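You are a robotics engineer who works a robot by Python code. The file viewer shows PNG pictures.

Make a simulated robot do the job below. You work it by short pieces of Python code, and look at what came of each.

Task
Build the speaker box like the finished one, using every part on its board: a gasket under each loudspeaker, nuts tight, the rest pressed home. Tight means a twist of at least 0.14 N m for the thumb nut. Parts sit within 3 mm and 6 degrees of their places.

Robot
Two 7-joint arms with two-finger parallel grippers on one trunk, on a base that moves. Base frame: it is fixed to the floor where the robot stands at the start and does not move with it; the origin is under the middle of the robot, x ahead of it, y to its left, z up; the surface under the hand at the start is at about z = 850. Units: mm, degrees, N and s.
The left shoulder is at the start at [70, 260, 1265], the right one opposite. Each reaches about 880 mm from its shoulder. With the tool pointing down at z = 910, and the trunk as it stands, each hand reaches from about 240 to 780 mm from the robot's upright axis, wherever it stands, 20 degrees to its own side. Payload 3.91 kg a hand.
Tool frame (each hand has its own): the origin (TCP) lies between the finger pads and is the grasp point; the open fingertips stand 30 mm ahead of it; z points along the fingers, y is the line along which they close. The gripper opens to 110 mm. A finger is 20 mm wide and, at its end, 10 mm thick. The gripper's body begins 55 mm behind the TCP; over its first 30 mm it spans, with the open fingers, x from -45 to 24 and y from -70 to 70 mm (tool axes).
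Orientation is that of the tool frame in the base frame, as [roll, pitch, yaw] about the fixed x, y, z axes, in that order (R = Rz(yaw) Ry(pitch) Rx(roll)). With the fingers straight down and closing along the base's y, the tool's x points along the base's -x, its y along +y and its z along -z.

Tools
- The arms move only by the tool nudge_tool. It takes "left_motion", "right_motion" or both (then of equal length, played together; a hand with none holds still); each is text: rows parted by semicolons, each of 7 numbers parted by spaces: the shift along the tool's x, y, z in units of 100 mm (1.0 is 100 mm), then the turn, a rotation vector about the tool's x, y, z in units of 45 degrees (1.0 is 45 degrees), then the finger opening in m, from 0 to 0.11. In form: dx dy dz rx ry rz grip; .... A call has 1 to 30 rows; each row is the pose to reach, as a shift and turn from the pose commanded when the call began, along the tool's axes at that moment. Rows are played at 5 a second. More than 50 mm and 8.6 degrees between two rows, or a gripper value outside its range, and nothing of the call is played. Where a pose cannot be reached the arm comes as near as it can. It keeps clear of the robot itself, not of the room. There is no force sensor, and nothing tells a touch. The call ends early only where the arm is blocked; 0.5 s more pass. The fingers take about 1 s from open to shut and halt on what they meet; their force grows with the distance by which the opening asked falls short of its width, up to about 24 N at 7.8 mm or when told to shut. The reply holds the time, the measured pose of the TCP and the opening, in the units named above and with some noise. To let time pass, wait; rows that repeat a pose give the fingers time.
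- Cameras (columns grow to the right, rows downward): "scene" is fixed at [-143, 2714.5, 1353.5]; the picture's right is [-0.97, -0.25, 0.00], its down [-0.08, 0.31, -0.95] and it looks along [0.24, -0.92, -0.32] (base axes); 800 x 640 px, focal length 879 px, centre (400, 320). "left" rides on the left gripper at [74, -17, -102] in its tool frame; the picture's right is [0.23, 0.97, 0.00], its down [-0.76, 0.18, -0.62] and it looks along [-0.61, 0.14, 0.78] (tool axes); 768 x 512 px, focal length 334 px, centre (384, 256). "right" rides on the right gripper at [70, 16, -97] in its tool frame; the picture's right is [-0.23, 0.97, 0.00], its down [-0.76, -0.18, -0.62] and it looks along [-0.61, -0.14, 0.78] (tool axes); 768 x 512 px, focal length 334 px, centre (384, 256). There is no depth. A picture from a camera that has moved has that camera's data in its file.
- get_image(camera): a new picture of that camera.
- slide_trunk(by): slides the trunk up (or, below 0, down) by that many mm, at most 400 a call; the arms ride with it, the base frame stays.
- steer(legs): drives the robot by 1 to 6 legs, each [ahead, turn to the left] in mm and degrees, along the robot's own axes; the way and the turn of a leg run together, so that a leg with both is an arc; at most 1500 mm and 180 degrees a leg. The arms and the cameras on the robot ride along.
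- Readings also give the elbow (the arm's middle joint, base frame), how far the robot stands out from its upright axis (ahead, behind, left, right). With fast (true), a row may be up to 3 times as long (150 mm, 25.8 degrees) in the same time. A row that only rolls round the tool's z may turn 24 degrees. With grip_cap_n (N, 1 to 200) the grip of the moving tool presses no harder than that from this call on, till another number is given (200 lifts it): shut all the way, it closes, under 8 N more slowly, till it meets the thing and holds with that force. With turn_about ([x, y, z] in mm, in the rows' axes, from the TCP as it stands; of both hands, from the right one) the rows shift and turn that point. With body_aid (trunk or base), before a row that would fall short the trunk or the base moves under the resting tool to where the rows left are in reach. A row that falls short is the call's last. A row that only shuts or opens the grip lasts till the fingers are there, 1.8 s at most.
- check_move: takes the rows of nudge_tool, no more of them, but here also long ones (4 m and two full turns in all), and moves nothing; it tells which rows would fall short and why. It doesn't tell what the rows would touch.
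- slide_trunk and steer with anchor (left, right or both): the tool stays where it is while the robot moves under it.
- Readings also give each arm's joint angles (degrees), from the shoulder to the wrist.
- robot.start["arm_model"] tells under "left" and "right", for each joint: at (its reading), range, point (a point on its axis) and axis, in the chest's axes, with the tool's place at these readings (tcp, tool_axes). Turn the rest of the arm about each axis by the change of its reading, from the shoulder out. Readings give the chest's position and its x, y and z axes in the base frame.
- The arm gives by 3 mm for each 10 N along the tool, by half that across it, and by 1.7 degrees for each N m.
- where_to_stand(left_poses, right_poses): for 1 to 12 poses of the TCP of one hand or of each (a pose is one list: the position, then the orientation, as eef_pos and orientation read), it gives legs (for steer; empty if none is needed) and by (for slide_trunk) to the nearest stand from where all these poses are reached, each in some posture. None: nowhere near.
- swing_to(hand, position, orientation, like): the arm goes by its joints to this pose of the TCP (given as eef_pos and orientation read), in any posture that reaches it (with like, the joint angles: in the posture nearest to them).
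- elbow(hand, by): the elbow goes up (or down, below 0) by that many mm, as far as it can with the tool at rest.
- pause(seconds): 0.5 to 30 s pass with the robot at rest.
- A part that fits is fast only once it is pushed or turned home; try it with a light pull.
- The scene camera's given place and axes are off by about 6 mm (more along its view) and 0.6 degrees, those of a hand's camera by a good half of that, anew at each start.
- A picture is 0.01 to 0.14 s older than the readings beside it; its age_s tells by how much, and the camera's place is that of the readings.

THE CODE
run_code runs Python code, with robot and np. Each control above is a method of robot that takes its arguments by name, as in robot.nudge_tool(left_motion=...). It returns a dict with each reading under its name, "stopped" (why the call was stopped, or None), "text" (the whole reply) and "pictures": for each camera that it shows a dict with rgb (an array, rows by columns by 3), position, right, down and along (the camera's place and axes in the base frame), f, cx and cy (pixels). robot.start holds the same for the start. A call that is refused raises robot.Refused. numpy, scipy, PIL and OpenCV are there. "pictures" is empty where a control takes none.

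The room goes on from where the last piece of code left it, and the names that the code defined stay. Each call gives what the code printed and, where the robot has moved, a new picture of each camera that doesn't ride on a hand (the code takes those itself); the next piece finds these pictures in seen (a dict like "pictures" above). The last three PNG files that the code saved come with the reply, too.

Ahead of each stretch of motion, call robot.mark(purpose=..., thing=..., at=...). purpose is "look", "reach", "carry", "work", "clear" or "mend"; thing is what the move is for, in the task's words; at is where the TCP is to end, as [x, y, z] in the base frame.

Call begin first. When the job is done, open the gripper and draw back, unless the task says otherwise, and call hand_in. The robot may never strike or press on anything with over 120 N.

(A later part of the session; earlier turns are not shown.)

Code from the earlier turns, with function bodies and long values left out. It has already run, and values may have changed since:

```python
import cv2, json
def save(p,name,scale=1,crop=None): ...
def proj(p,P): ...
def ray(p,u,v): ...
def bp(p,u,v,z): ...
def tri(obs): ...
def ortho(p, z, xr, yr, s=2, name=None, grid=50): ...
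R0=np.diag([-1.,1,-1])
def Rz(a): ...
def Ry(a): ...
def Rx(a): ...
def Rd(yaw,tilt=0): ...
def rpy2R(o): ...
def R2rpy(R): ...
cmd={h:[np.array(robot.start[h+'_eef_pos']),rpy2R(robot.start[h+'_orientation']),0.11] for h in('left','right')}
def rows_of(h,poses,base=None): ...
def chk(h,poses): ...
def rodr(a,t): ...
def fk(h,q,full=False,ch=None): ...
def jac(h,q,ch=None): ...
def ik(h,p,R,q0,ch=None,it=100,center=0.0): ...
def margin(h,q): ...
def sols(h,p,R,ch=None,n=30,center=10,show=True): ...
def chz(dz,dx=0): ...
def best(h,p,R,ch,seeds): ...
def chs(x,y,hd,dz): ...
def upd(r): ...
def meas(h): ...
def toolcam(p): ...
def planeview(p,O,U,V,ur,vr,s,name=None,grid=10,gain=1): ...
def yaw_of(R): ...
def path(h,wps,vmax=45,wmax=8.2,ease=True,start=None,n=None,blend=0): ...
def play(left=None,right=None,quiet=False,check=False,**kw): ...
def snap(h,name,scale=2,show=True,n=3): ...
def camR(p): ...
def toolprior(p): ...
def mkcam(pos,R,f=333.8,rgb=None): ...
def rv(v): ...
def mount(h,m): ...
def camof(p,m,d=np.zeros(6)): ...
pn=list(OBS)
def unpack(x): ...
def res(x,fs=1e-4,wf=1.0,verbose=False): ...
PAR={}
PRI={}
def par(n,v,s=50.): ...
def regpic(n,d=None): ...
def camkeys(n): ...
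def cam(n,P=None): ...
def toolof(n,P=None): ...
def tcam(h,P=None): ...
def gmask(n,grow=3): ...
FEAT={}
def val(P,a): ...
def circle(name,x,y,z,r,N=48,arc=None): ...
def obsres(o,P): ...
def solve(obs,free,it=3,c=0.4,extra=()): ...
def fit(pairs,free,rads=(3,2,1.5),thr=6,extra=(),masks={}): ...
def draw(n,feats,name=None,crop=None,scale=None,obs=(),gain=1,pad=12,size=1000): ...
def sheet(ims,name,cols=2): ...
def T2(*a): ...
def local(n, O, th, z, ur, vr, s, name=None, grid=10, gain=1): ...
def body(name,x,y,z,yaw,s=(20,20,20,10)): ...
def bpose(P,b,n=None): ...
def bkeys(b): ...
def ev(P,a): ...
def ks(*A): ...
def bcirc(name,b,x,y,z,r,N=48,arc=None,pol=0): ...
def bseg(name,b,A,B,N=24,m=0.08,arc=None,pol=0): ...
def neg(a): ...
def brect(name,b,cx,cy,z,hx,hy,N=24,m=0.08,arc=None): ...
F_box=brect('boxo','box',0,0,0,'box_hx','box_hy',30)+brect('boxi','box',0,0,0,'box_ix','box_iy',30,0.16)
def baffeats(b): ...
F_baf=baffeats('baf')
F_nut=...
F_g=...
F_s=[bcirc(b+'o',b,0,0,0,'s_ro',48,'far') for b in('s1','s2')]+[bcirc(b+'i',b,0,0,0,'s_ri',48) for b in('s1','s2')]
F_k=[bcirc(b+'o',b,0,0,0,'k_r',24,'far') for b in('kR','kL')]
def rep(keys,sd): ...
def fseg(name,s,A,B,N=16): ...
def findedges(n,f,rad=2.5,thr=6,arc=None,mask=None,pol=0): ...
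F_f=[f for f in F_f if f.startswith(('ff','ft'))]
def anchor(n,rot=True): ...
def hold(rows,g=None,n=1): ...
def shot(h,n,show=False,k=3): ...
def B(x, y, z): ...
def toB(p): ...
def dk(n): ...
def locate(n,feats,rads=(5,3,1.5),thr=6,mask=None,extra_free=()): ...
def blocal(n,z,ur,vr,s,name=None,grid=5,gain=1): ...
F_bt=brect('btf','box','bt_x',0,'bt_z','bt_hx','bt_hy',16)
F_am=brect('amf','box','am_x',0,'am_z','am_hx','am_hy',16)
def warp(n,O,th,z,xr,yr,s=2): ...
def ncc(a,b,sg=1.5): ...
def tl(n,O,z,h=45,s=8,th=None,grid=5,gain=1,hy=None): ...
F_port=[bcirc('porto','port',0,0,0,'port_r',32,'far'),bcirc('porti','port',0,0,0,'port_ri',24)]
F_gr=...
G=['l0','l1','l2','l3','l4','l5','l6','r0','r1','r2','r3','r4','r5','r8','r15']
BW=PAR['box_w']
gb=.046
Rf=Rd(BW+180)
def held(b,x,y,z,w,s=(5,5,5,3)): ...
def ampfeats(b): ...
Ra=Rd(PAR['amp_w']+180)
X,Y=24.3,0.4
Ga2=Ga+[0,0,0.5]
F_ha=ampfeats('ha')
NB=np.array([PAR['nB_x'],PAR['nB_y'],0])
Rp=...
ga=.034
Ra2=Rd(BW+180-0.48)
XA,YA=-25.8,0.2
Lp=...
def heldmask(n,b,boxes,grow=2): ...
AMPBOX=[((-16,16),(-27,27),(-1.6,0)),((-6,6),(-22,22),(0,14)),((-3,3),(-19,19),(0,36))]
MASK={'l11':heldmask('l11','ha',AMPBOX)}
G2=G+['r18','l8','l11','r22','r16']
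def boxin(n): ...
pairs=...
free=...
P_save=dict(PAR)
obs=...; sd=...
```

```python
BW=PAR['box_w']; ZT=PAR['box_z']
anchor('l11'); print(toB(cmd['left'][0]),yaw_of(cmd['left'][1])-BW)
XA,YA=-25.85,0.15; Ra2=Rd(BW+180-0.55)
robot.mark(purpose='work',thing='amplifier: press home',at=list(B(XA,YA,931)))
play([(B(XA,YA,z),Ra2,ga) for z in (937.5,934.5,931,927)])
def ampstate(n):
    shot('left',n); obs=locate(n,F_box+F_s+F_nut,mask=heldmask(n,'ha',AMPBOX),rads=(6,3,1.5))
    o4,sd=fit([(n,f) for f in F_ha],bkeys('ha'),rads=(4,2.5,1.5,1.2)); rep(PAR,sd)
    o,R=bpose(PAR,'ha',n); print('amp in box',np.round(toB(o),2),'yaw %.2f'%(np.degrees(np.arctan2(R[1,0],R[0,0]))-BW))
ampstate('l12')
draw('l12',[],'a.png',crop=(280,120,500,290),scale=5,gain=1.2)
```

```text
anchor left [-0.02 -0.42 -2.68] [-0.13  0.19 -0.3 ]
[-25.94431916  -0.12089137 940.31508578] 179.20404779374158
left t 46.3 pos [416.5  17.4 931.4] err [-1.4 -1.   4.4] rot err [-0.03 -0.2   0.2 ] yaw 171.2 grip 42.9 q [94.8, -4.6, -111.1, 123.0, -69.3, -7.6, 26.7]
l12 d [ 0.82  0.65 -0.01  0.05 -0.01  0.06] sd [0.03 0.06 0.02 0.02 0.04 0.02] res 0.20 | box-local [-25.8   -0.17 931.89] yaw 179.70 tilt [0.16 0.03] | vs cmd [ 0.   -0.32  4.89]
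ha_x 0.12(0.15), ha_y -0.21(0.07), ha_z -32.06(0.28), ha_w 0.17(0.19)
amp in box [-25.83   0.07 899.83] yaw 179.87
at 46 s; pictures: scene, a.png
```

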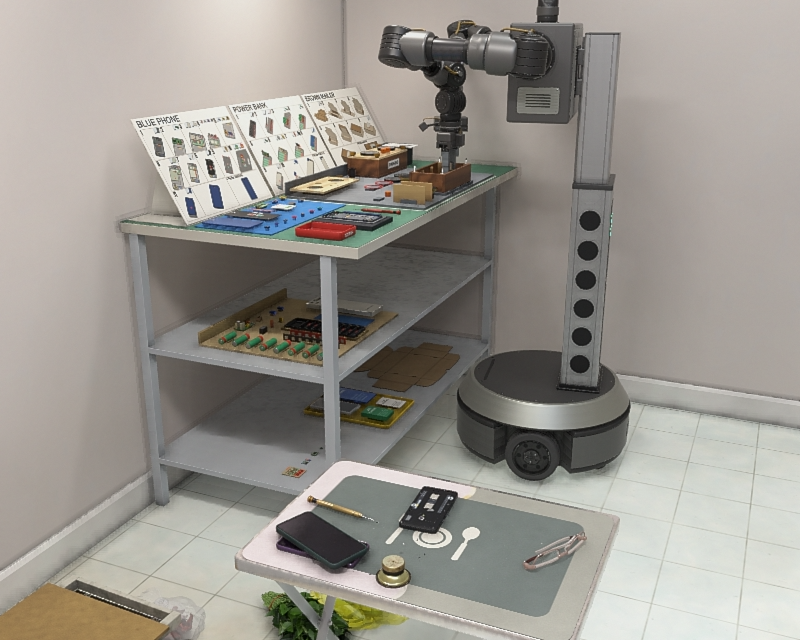

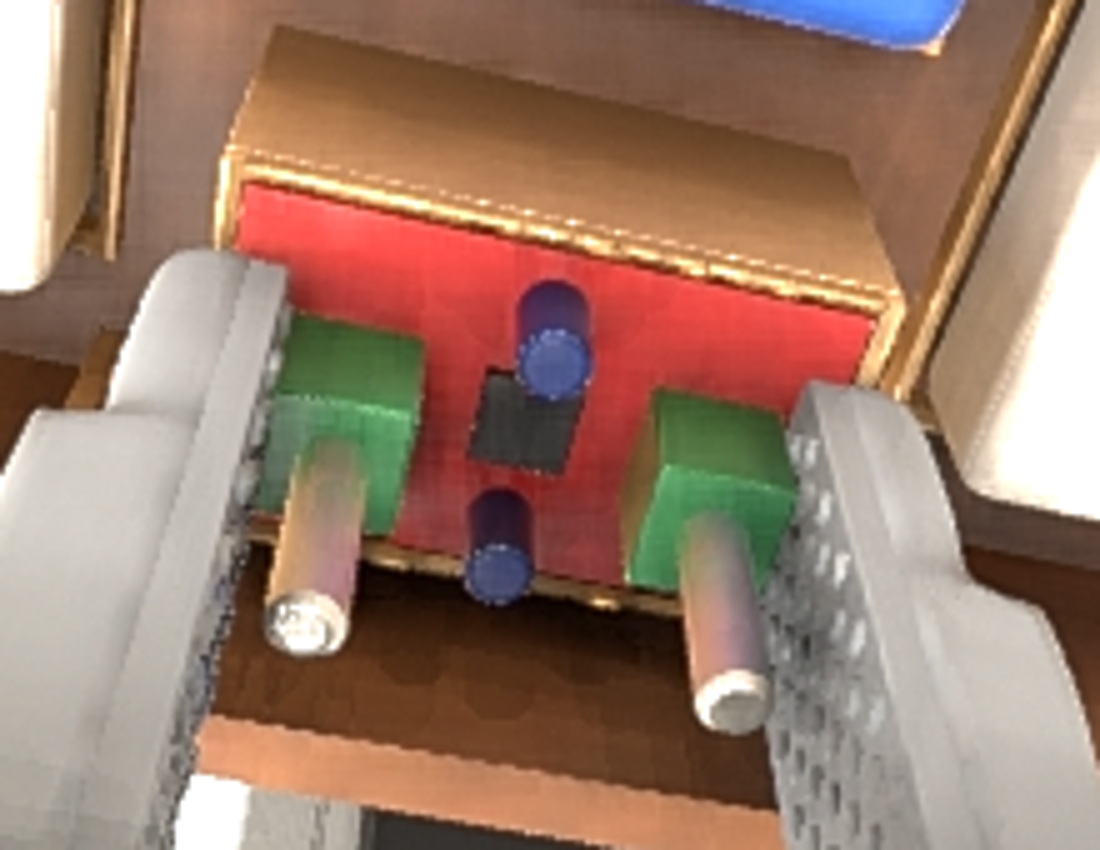

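```python
O=[PAR['box_x'],PAR['box_y']]; zs=np.arange(890,902,0.1)
for a,b,xr,yr in(('l1','r1',(-33,-21),(-23,23)),('r5','l6',(-33,-21),(-5,5)),('r18','r1',(-33,-21),(-23,23))):
    v=[ncc(warp(a,O,BW,z,xr,yr),warp(b,O,BW,z,xr,yr)) for z in zs]; print(a,b,'pedestal z %.1f ncc %.2f'%(zs[np.argmax(v)],max(v)))
robot.mark(purpose='work',thing='amplifier: light pull',at=list(B(XA,YA,935)))
play([(B(XA,YA,931.8),Ra2,ga)])
play([(B(XA,YA,z),Ra2,ga) for z in (932.3,933.5,935.5)],grip_cap_n=1.2)
ampstate('l13')
sheet([draw(n,[],crop=(280,120,500,290),scale=3.6,gain=1.2) for n in('l12','l13')],'a.png',2)
```

```text
l1 r1 pedestal z 897.1 ncc 0.96
r5 l6 pedestal z 899.0 ncc 0.99
r18 r1 pedestal z 896.8 ncc 0.95
left t 46.9 pos [416.6  17.6 931.4] err [-1.3 -0.8 -0.4] rot err [-0.11 -0.08  0.4 ] yaw 171.4 grip 42.9 q [94.9, -4.5, -111.0, 123.5, -69.3, -7.6, 27.0]
left t 47.9 pos [418.   17.9 934.8] err [ 0.1 -0.5 -0.7] rot err [-0.13 -0.18 -0.1 ] yaw 170.9 grip 43.9 q [95.3, -4.5, -110.7, 123.6, -69.4, -7.2, 26.7]
l13 d [ 0.55  0.01 -0.14  0.1   0.05  0.01] sd [0.03 0.06 0.02 0.02 0.04 0.01] res 0.20 | box-local [-25.32  -0.21 935.26] yaw 179.25 tilt [0.11 0.06] | vs cmd [ 0.47 -0.43 -0.24]
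ha_x -2.92(0.14), ha_y -0.90(0.08), ha_z -27.52(0.29), ha_w 0.78(0.19)
amp in box [-22.35   0.69 907.75] yaw 180.03
at 48 s; pictures: scene, a.png
```

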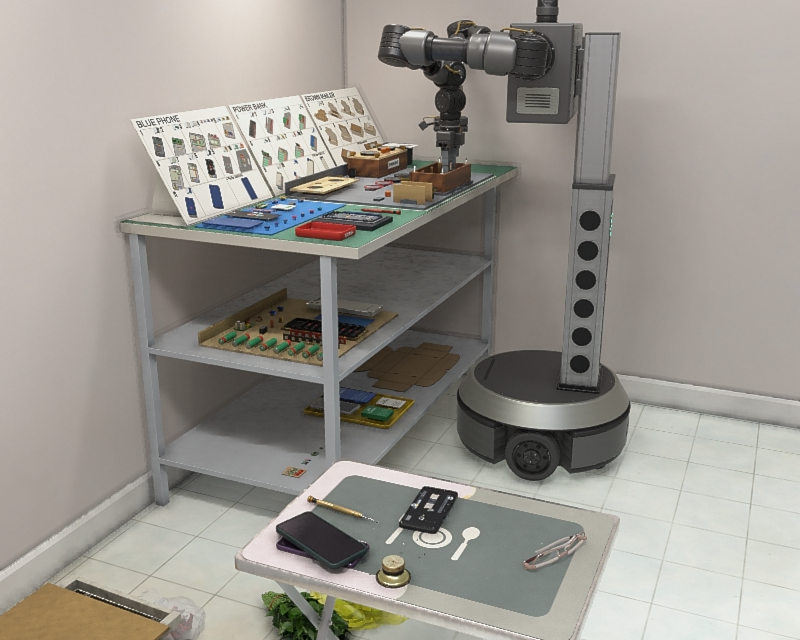

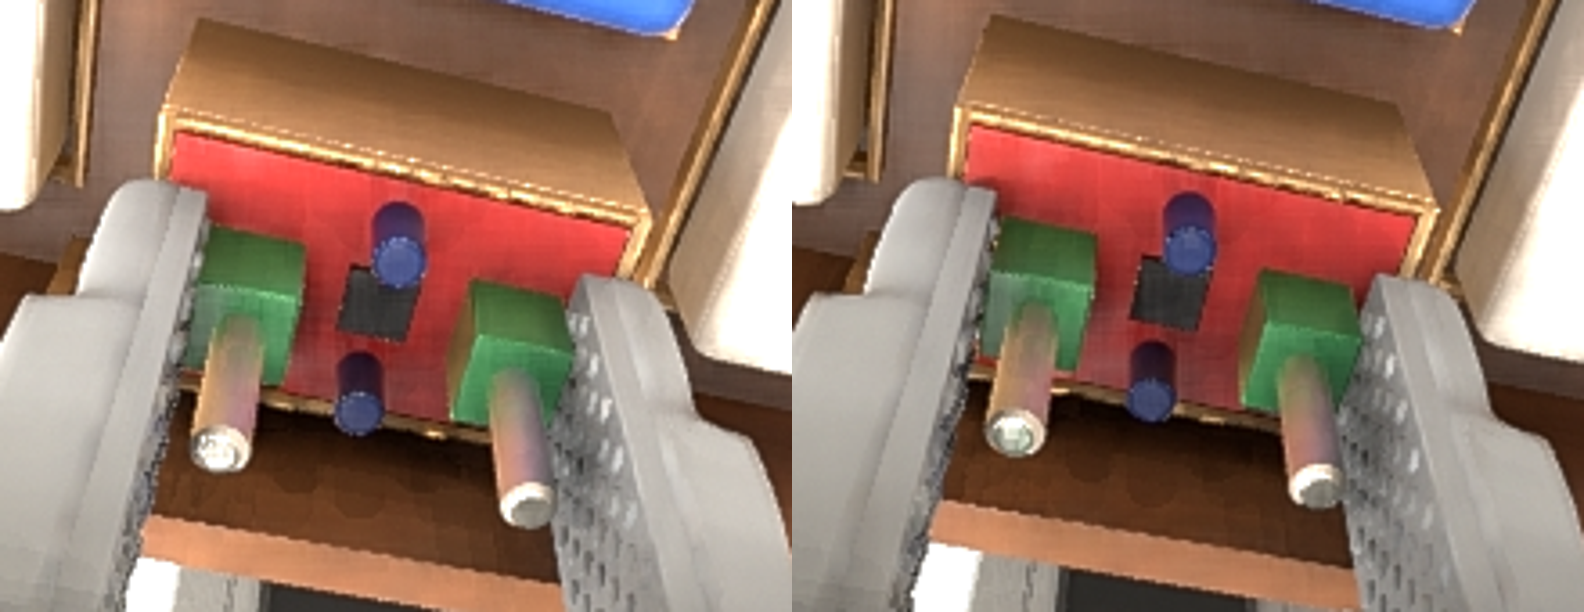

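```python
T2('l2',(1026,412),'l1',(972,268),'l5',(1076,485)); T2('l2',(830,388),'l1',(892,398),'l8',(884,585))
T2('l2',(810,479),'l1',(962,423),'l5',(766,550))
T2('l2',(825,341),'l1',(882,368),'l8',(864,477)); T2('l2',(808,427),'l1',(946,389),'l8',(708,445))
O=[470,270]
sheet([tl(n,O,911,70,5,grid=10,gain=g_) for n,g_ in(('l1',1),('l2',1.1),('l8',1),('r18',1.2))],'a.png',2)
```

```text
[418.  246.7 908.3] [[0.2, 0.0], [-0.2, -0.1], [-0.4, 0.3]]
[514.2 231.1 908.5] [[2.0, -0.8], [0.3, 1.2], [0.2, -1.6]]
[523.2 287.8 905.3] [[0.9, -0.4], [0.8, 1.2], [0.0, -1.7]]
[515.2 231.  857.6] [[0.0, 0.2], [0.4, -0.1], [1.1, -0.4]]
[522.4 285.5 855.6] [[0.6, -0.4], [0.5, 0.4], [0.7, -0.6]]
at 48 s; pictures: a.png
```

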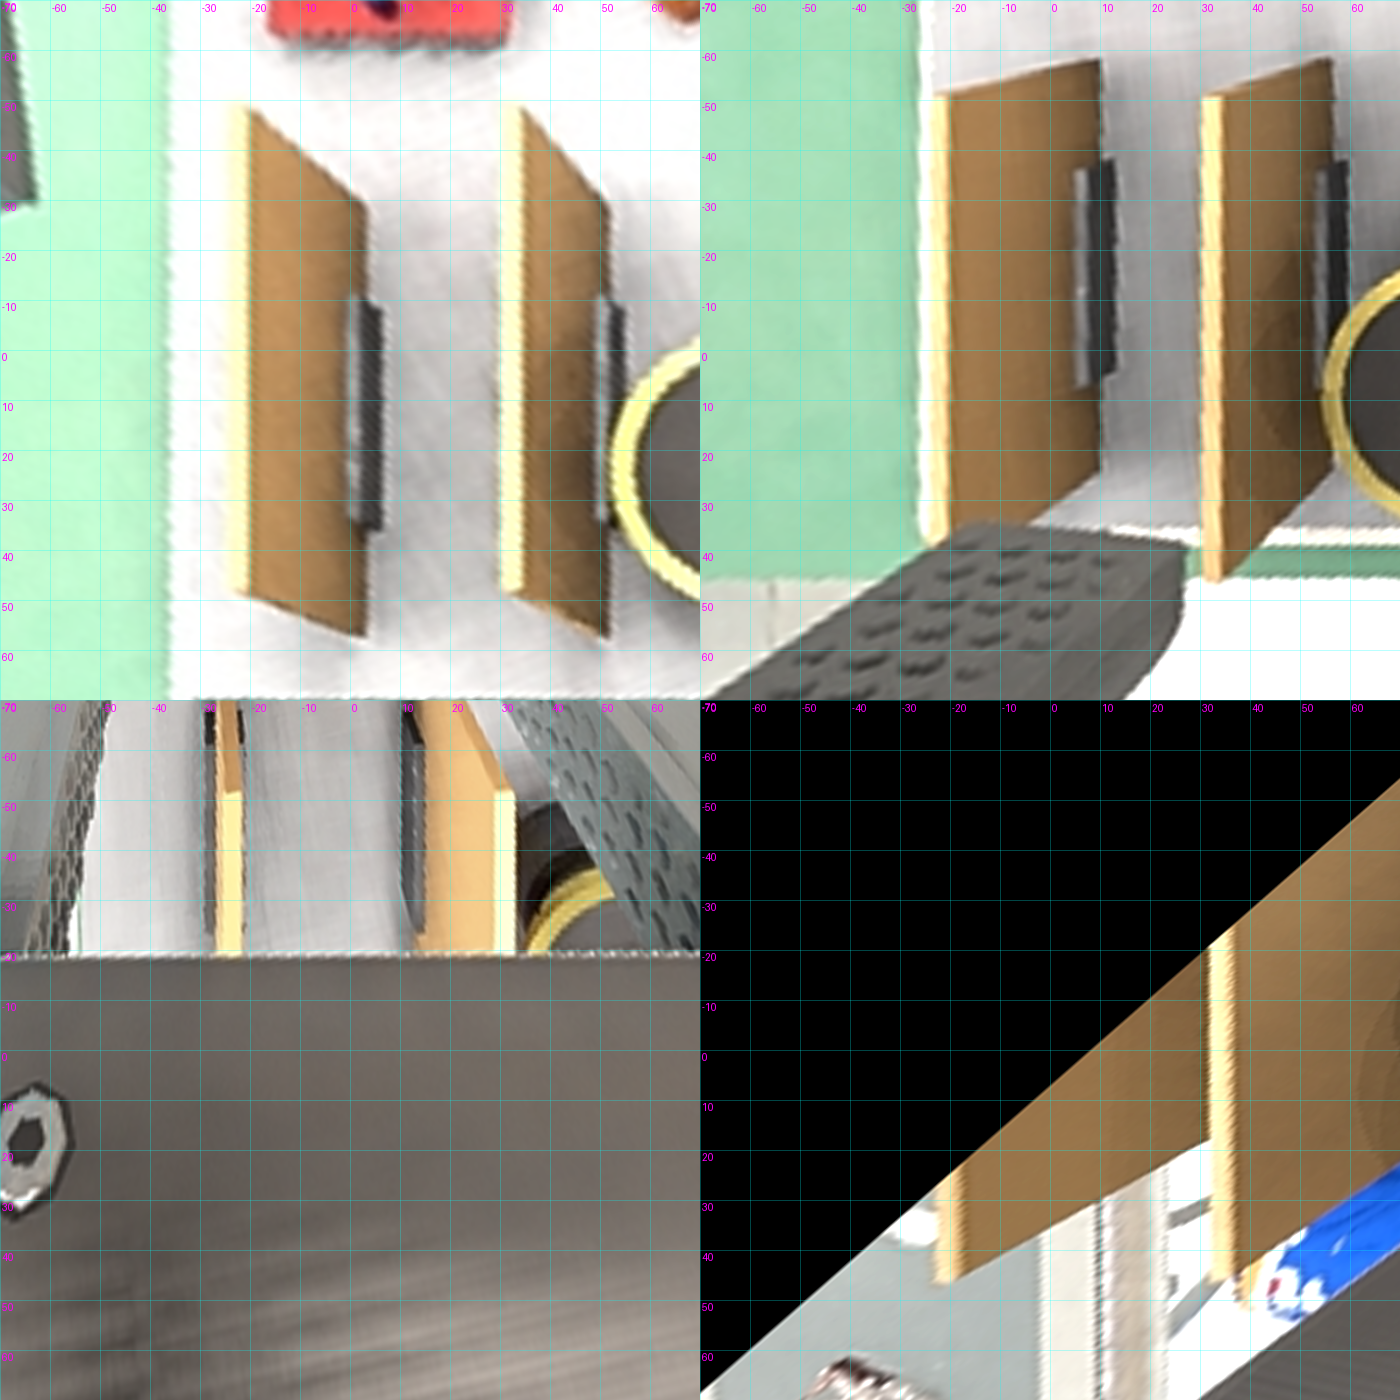

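```python
par('d_hx',49.2,1);par('d_hy',2,.3);par('d_h',51,2)
for b,u in(('d1',30.5),('d2',-24.2)): body(b,*(np.array([470,270])+(Rz(BW)@[0.5,-u,0])[:2]),908.3,BW)
def divfeats(b):
    fs=brect(b+'t',b,0,0,0,'d_hx','d_hy',20,0.05)
    bseg(b+'t0',b,('d_hx','-d_hy',0),('d_hx','d_hy',0),3,0.3); bseg(b+'t2',b,('-d_hx','d_hy',0),('-d_hx','-d_hy',0),3,0.3)
    return fs
F_d={b:divfeats(b) for b in('d1','d2')}
for b in F_d:
    bseg(b+'v1',b,('d_hx','-d_hy',0),('d_hx','-d_hy','-d_h'),12); bseg(b+'v2',b,('-d_hx','-d_hy',0),('-d_hx','-d_hy','-d_h'),12); bseg(b+'bb',b,(25,'-d_hy','-d_h'),('d_hx','-d_hy','-d_h'),8)
pairs=[(n,f) for n in('l0','l1','l2','l8','l9','r18') for b in F_d for f in F_d[b]]+[(n,b+s) for n in('l0','l1','l2') for b in F_d for s in('v1','v2','bb')]
obs,sd=fit(pairs,bkeys('d1')+bkeys('d2')+['d_hx','d_hy','d_h'],rads=(2,1.5,1.1)); rep(PAR,sd)
def faceview(n,x,yr,zr,s=10,gain=1.3):
    R=Rz(BW); return planeview(cam(n),B(x,0,0),R[:,1],[0,0,-1],yr,(-zr[1],-zr[0]),s,grid=5,gain=gain)
locate('l7',F_box+F_bt+F_am+['s2o','s2i']); locate('r7',F_box+F_bt+F_am)
sheet([faceview('l6',45,(22,52),(860,922),12),faceview('l6',-45,(22,52),(860,922),12),faceview('r5',45,(-52,-22),(860,922),12),faceview('r5',-45,(-52,-22),(860,922),12),
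 faceview('l7',45,(22,52),(860,922),12),faceview('l7',-45,(22,52),(860,922),12),faceview('r7',45,(-52,-22),(860,922),12),faceview('r7',-45,(-52,-22),(860,922),12)],'a.png',4)
```

```text
d_hx 49.53(0.09), d_hy 2.07(0.03), d_h 52.04(0.26), d1_x 467.08(0.13), d1_y 238.56(0.05), d1_z 909.68(0.05), d1_w -8.40(0.08), d2_x 474.17(0.13), d2_y 293.16(0.09), d2_z 909.64(0.11), d2_w -8.38(0.12)
l7 d [-0.21  0.14  0.51  0.13  0.02 -0.06] sd [0.02 0.02 0.04 0.05 0.03 0.02] res 0.11 | box-local [  0.17  69.55 904.22] yaw 89.94 tilt [0.12 0.15] | vs cmd [ 0.28 -0.49  4.72]
r7 d [-0.21  0.01  0.   -0.1  -0.04 -0.06] sd [0.03 0.03 0.05 0.05 0.05 0.03] res 0.07 | box-local [ -0.27 -69.27 906.13] yaw -89.80 tilt [0.06 0.24] | vs cmd [-0.1  -0.45  3.13]
at 48 s; pictures: a.png
```

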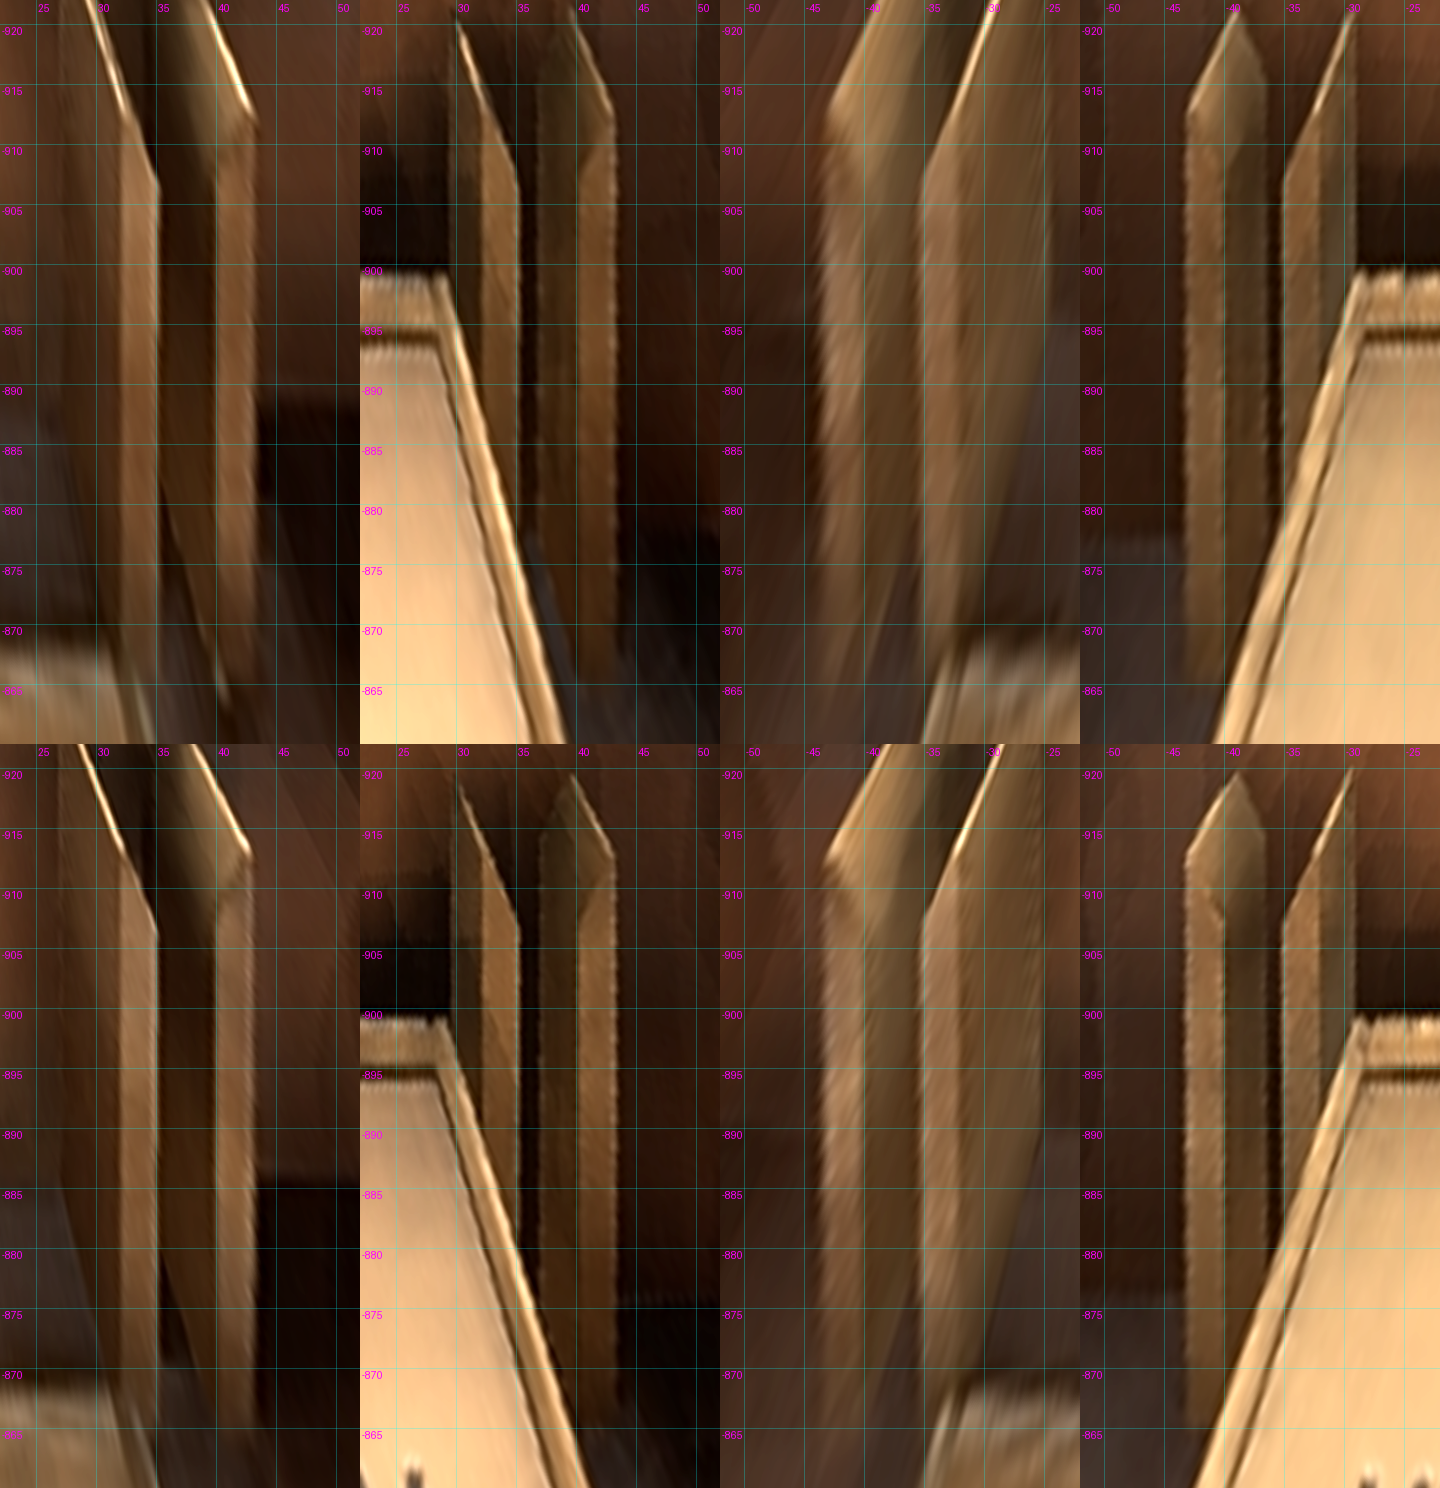

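```python
anchor('l13')
def bxyz(b): return np.array([PAR[b+'_x'],PAR[b+'_y'],PAR[b+'_z']])
Rf=Rd(BW+180); Gd=bxyz('d1')+[0,0,15]
p0=cmd['left'][0].copy(); R_=cmd['left'][1]
robot.mark(purpose='reach',thing='first divider',at=list(Gd))
Lp=[(p0+[0,0,1],R_,.054),(p0+[0,0,14],R_,.054)]
Lp+=path('left',[(p0+[0,0,50],Rf,.054),(p0+[15,60,55],Rf,.045),(Gd+[0,-10,55],Rf,.022),(Gd+[0,0,30],Rf,.02),(Gd,Rf,.02)],start=Lp[-1],vmax=38,blend=.6)
print(np.round([l[0] for l in Lp]))
play(Lp,grip_cap_n=200)
shot('left','l14',True)
obs=locate('l14',F_box+F_s+F_d['d1']+F_d['d2']+['kLo']); print(toolof('l14')[0]-Gd)
```

```text
anchor left [ 0.47 -0.43 -0.24] [ 0.06 -0.11 -0.2 ]
[[418.  18. 936.]
 [418.  18. 949.]
 [418.  18. 967.]
 [423.  36. 986.]
 [432.  71. 989.]
 [440. 106. 988.]
 [448. 141. 986.]
 [455. 176. 983.]
 [463. 211. 980.]
 [467. 234. 962.]
 [467. 239. 937.]
 [467. 239. 925.]]
left t 50.8 pos [464.3 238.5 925.8] err [-2.8 -0.1  1.1] rot err [0.31 0.06 0.15] yaw 171.7 grip 21.0 q [94.2, 34.4, -117.5, 131.7, -68.7, -13.6, -4.4]
l14 d [ 0.2  -0.04  0.53 -0.   -0.    0.12] sd [0.05 0.03 0.05 0.03 0.04 0.02] res 0.23 | box-local [-11.36 224.27 926.68] yaw 180.26 tilt [-0.11  0.38] | vs cmd [-1.87 -0.55  2.01]
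[-1.87392335 -0.54948733  2.00674948]
at 51 s; pictures: scene, l14.png
```

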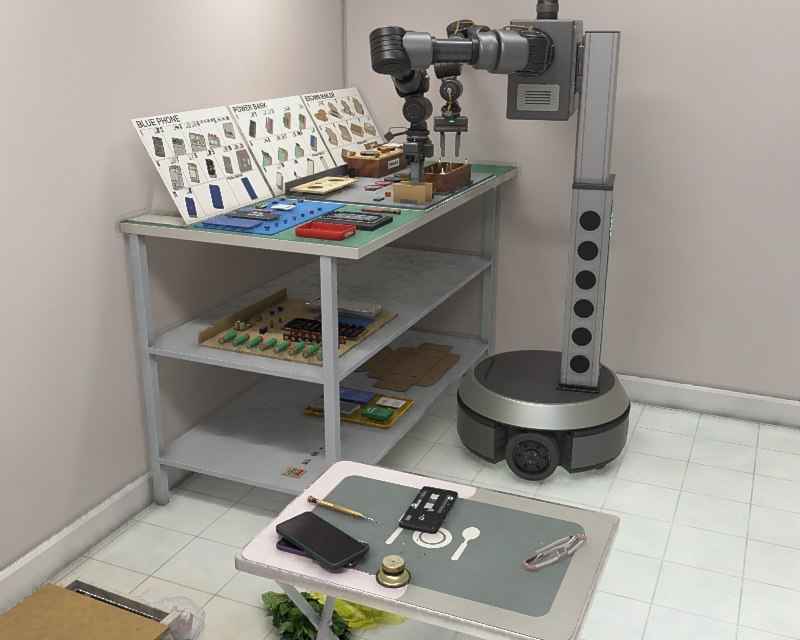

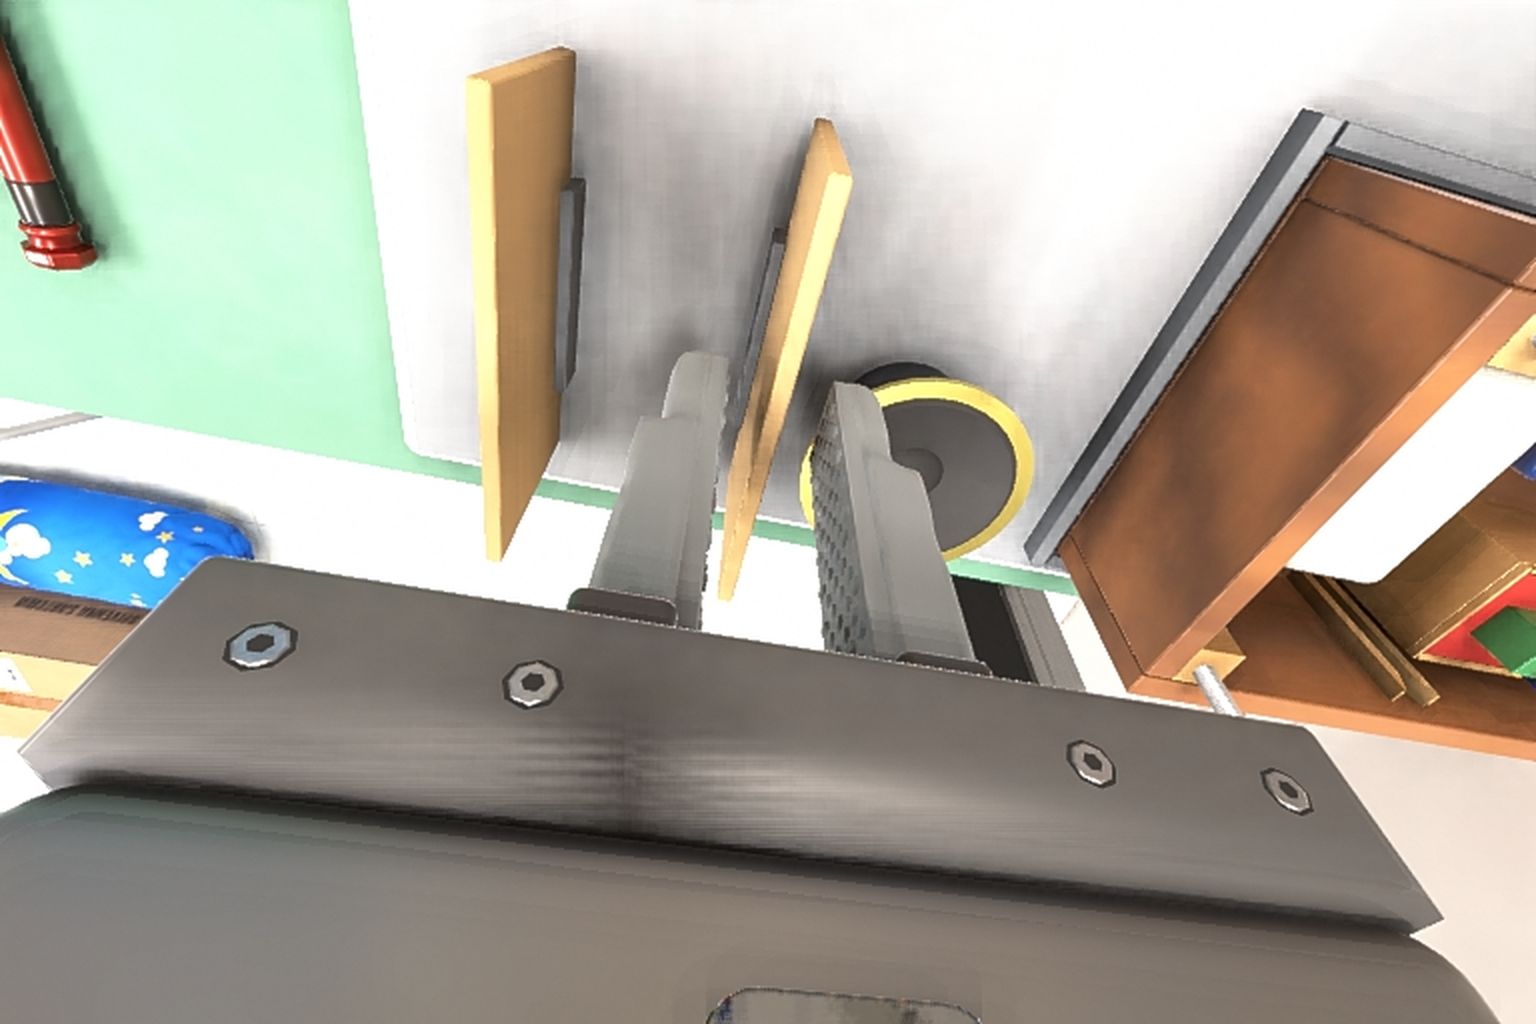

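```python
anchor('l14')
play([(Gd,Rf,.016),(Gd,Rf,0.0)])
shot('left','l15')
obs=locate('l15',F_box+F_s+F_d['d2'])
def helddiv(b,n):
    p,R=toolof(n); Ru=R@R0; v=Ru.T@(bxyz(CUR)-p)
    held(b,v[0],0,v[2],0,s=(2,1,0.5,1)); par(b+'_ry',np.degrees(-np.arcsin(Ru[2,0]))*-1,0.3); par(b+'_rx',0,0.5)
    fs=divfeats(b)
    fs+=[bseg(b+'e0',b,('-d_hx','d_hy','-d_h'),('-d_hx','-d_hy','-d_h'),3,0.3),bseg(b+'e1',b,('-d_hx','d_hy',0),('-d_hx','d_hy','-d_h'),10),bseg(b+'e2',b,('-d_hx','-d_hy',0),('-d_hx','-d_hy','-d_h'),10)]
    print('prior',np.round(v,2),PAR[b+'_ry'])
    return fs
CUR='d1'; F_hd=helddiv('hd1','l15')
o4,sd=fit([('l15',f) for f in F_hd],bkeys('hd1'),rads=(3,1.5,1.2)); rep(PAR,sd); print([(o['f'],round(float(np.median(o['r'])),2),len(o['r'])) for o in o4])
sheet([draw('l15',F_hd,crop=(385,45,445,125),scale=10,obs=o4),draw('l15',F_hd,crop=(335,240,395,320),scale=10,obs=o4)],'a.png',2)
```

```text
anchor left [-1.87 -0.55  2.01] [0.38 0.11 0.26]
left t 51.6 pos [466.2 239.1 924.9] err [-0.9  0.5  0.2] rot err [-0.41 -0.04  0.15] yaw 171.7 grip 2.9 q [93.9, 35.4, -117.3, 131.2, -68.1, -13.8, -6.1]
l15 d [ 0.39  0.63  0.19  0.02 -0.09  0.05] sd [0.06 0.05 0.06 0.05 0.04 0.04] res 0.20 | box-local [ -9.46 225.94 925.07] yaw 180.13 tilt [ 0.09 -0.35] | vs cmd [0.25 0.82 0.39]
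prior [  0.16   0.76 -15.4 ] -0.13547025122438658
hd1_x 1.00(0.11), hd1_y 0.28(0.18), hd1_z -15.56(0.49), hd1_w 0.60(0.27), hd1_ry -0.07(0.13), hd1_rx -0.01(0.19)
[('hd1t1', -0.32, 6), ('hd1t2', 0.04, 3), ('hd1t3', -0.57, 6), ('hd1e0', 0.04, 3), ('hd1e1', -0.0, 10), ('hd1e2', 0.37, 7)]
at 52 s; pictures: scene, a.png
```

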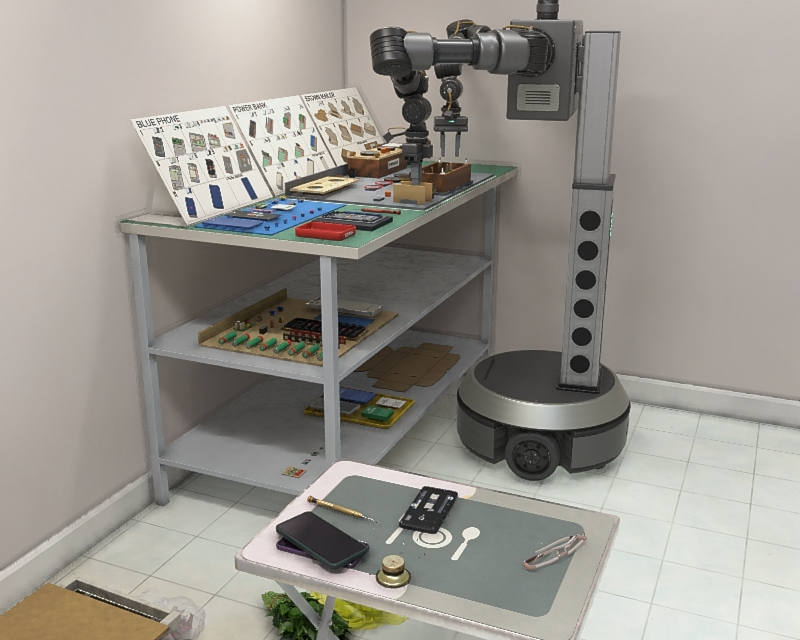

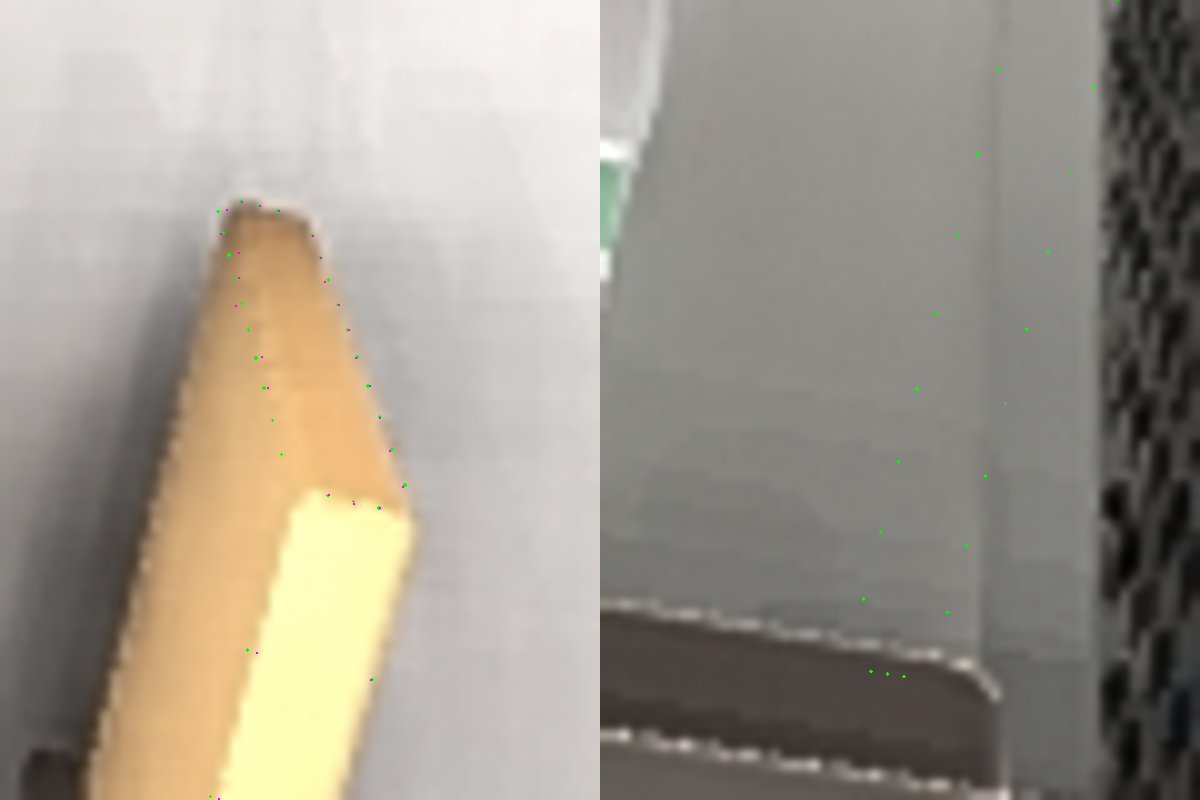

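```python
for b in F_d:
    bseg(b+'e0',b,('d_hx','d_hy','-d_h'),('d_hx','-d_hy','-d_h'),3,0.3)
pairs=[(n,f) for n in('l0','l1','l2','l8','l9','l14','r18') for b in F_d for f in F_d[b]]+[(n,b+s) for n in('l0','l1','l2') for b in F_d for s in('v1','v2','bb')]+[(n,b+'e0') for n in('l8','l9','l14') for b in F_d]+[('l14','d2v1'),('l14','d2v2'),('l14','d2bb')]+[('l14',f) for f in F_box+F_s]
obs,sd=fit(pairs,bkeys('d1')+bkeys('d2')+['d_hx','d_hy','d_h']+dk('l14'),rads=(2,1.5,1.1)); rep(PAR,sd)
print([(o['n'],o['f'],round(float(np.median(o['r'])),2)) for o in obs if o['f'][-2:] in('t0','t2','v1','v2','e0')])
R_=Rz(BW)
sheet([planeview(cam(n),bxyz(b)+R_[:,1]*dy,R_[:,0],[0,0,-1],(-56,56),(-5,58),6.5,grid=10) for n,b,dy in(('l14','d2',-2),('l2','d2',-2),('l1','d1',-2),('l2','d1',-2))],'a.png',2)
```

```text
d_hx 49.06(0.07), d_hy 1.94(0.02), d_h 51.92(0.16), d1_x 466.79(0.08), d1_y 238.55(0.04), d1_z 909.68(0.05), d1_w -8.44(0.05), d2_x 474.65(0.08), d2_y 293.11(0.06), d2_z 909.44(0.08), d2_w -8.52(0.05), l14_d0 0.25(0.07), l14_d1 -0.04(0.04), l14_d2 0.53(0.07), l14_d3 -0.00(0.04), l14_d4 0.00(0.04), l14_d5 0.09(0.03)
[('l0', 'd1t0', 0.21), ('l0', 'd1t2', -0.01), ('l0', 'd2t0', -0.39), ('l0', 'd2t2', -0.42), ('l1', 'd1t0', -0.45), ('l1', 'd1t2', 0.02), ('l1', 'd2t0', -0.27), ('l1', 'd2t2', 0.84), ('l2', 'd1t0', -0.21), ('l2', 'd1t2', -0.3), ('l2', 'd2t0', 0.03), ('l8', 'd1t0', 0.32), ('l8', 'd2t0', -0.11), ('l14', 'd1t0', -0.45), ('l14', 'd1t2', -0.18), ('l14', 'd2t0', -0.02), ('l14', 'd2t2', 0.27), ('r18', 'd2t2', 0.66), ('l0', 'd1v1', 0.18), ('l0', 'd1v2', 0.32), ('l0', 'd2v1', 0.13), ('l0', 'd2v2', 1.23), ('l1', 'd1v1', 0.22), ('l1', 'd1v2', 0.23), ('l1', 'd2v1', 0.1), ('l1', 'd2v2', 0.73), ('l2', 'd1v1', -0.9), ('l2', 'd1v2', -0.29), ('l2', 'd2v1', -0.81), ('l2', 'd2v2', -0.35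), ('l8', 'd1e0', -0.34), ('l8', 'd2e0', -0.44), ('l9', 'd1e0', 0.28), ('l9', 'd2e0', 0.19), ('l14', 'd1e0', 0.15), ('l14', 'd2e0', -0.43), ('l14', 'd2v1', -0.05), ('l14', 'd2v2', -0.07)]
at 52 s; pictures: a.png
```

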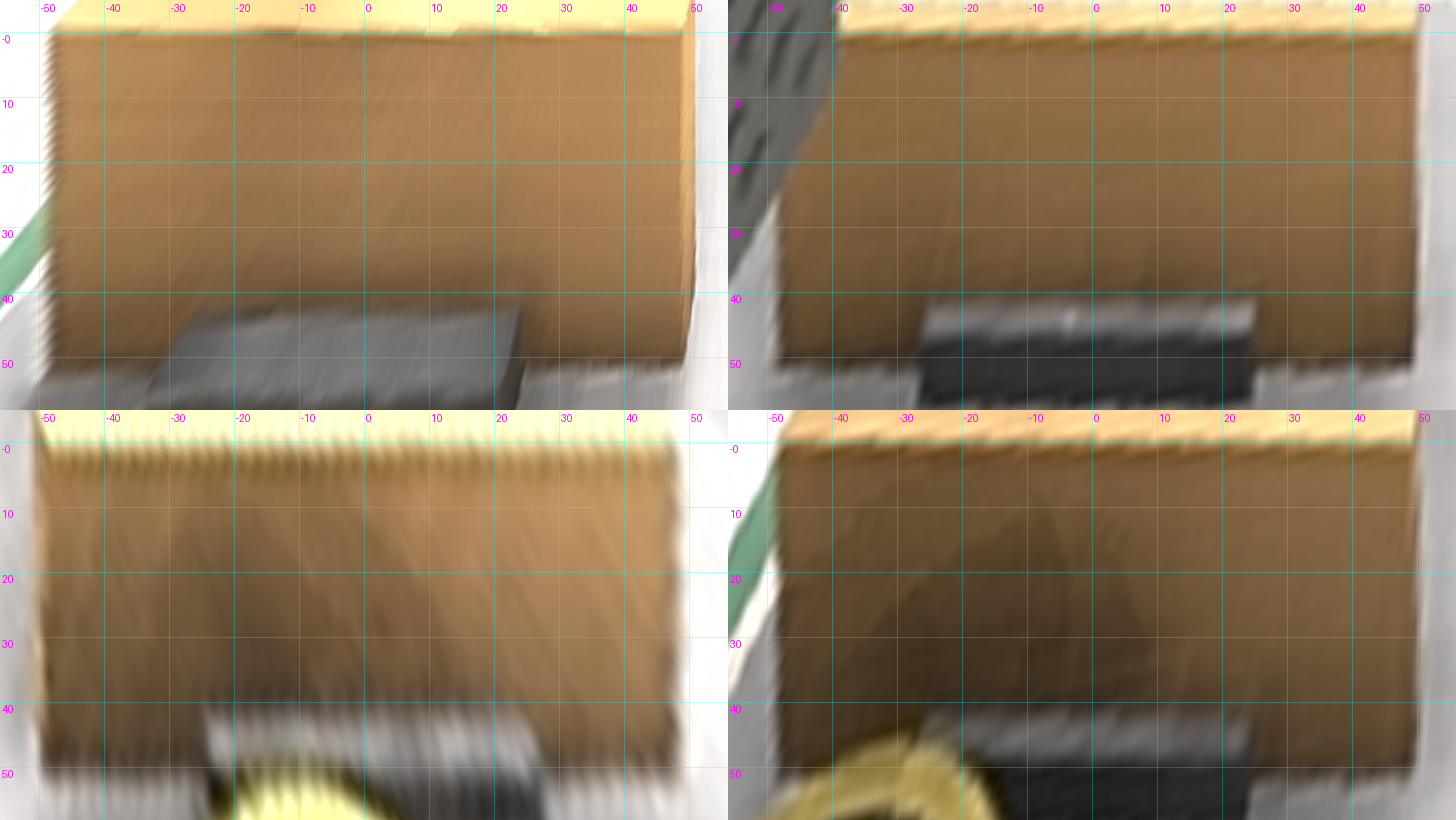

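```python
XD,YD=0.5,-37.55+0.15
Lp=[(Gd+[0,0,5],Rf,0),(Gd+[0,0,20],Rf,0)]
Lp+=path('left',[(Gd+[0,0,88],Rf,0),(B(XD,YD,1013),Rf,0),(B(XD,YD,990),Rf,0)],start=Lp[-1],vmax=35,blend=.5)
print(np.round([toB(l[0]) for l in Lp]))
robot.mark(purpose='carry',thing='first divider',at=list(B(XD,YD,990)))
play(Lp)
DIVBOX=[((-49.5,49.5),(-2,2),(-52,0))]
def divstate(n,b,fs,fitb=True):
    shot('left',n); obs=locate(n,F_box+F_s+F_nut+F_gr+F_g,mask=heldmask(n,b,DIVBOX),rads=(7,4,2,1.5))
    if fitb:
        o4,sd=fit([(n,f) for f in fs],bkeys(b),rads=(3,1.5,1.2)); rep(PAR,sd)
    o,R=bpose(PAR,b,n); print('ends bottom',np.round(toB(o+R@[-49.1,0,-52]),2),np.round(toB(o+R@[49.1,0,-52]),2),'top mid',np.round(toB(o),2))
PRI['hd1_x']=(0.5,0.5)
divstate('l16','hd1',F_hd)
draw('l16',F_hd+F_box,'a.png',crop=(0,0,768,360),scale=2); draw('l16',F_hd+F_box,'b.png',crop=(380,30,460,110),scale=10)
```

```text
[[ -10.  225.  930.]
 [ -10.  225.  945.]
 [ -10.  225.  961.]
 [ -10.  225.  995.]
 [  -9.  209. 1013.]
 [  -8.  176. 1013.]
 [  -6.  142. 1013.]
 [  -5.  109. 1013.]
 [  -4.   75. 1013.]
 [  -3.   42. 1013.]
 [  -1.    8. 1013.]
 [   0.  -25. 1012.]
 [   0.  -37. 1002.]
 [   1.  -37.  990.]]
left t 54.8 pos [437.9 -19.8 989. ] err [-0.6  2.8 -1. ] rot err [-0.42 -0.14  0.15] yaw 171.7 grip 2.9 q [101.0, -7.0, -105.4, 117.3, -69.9, 1.8, 25.0]
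l16 d [ 0.21 -0.12  1.66  0.19  0.13 -0.01] sd [0.06 0.06 0.03 0.02 0.04 0.01] res 0.16 | box-local [  0.73 -35.13 990.87] yaw 180.10 tilt [-0.04 -0.21] | vs cmd [0.57 2.21 0.87]
hd1_x 0.45(0.11), hd1_y 0.10(0.19), hd1_z -15.31(0.48), hd1_w 0.13(0.30), hd1_ry -0.04(0.14), hd1_rx -0.40(0.19)
ends bottom [ 49.34 -34.92 923.52] [-48.86 -35.31 923.61] top mid [  0.28 -35.28 975.57]
at 55 s; pictures: scene, a.png, b.png
```

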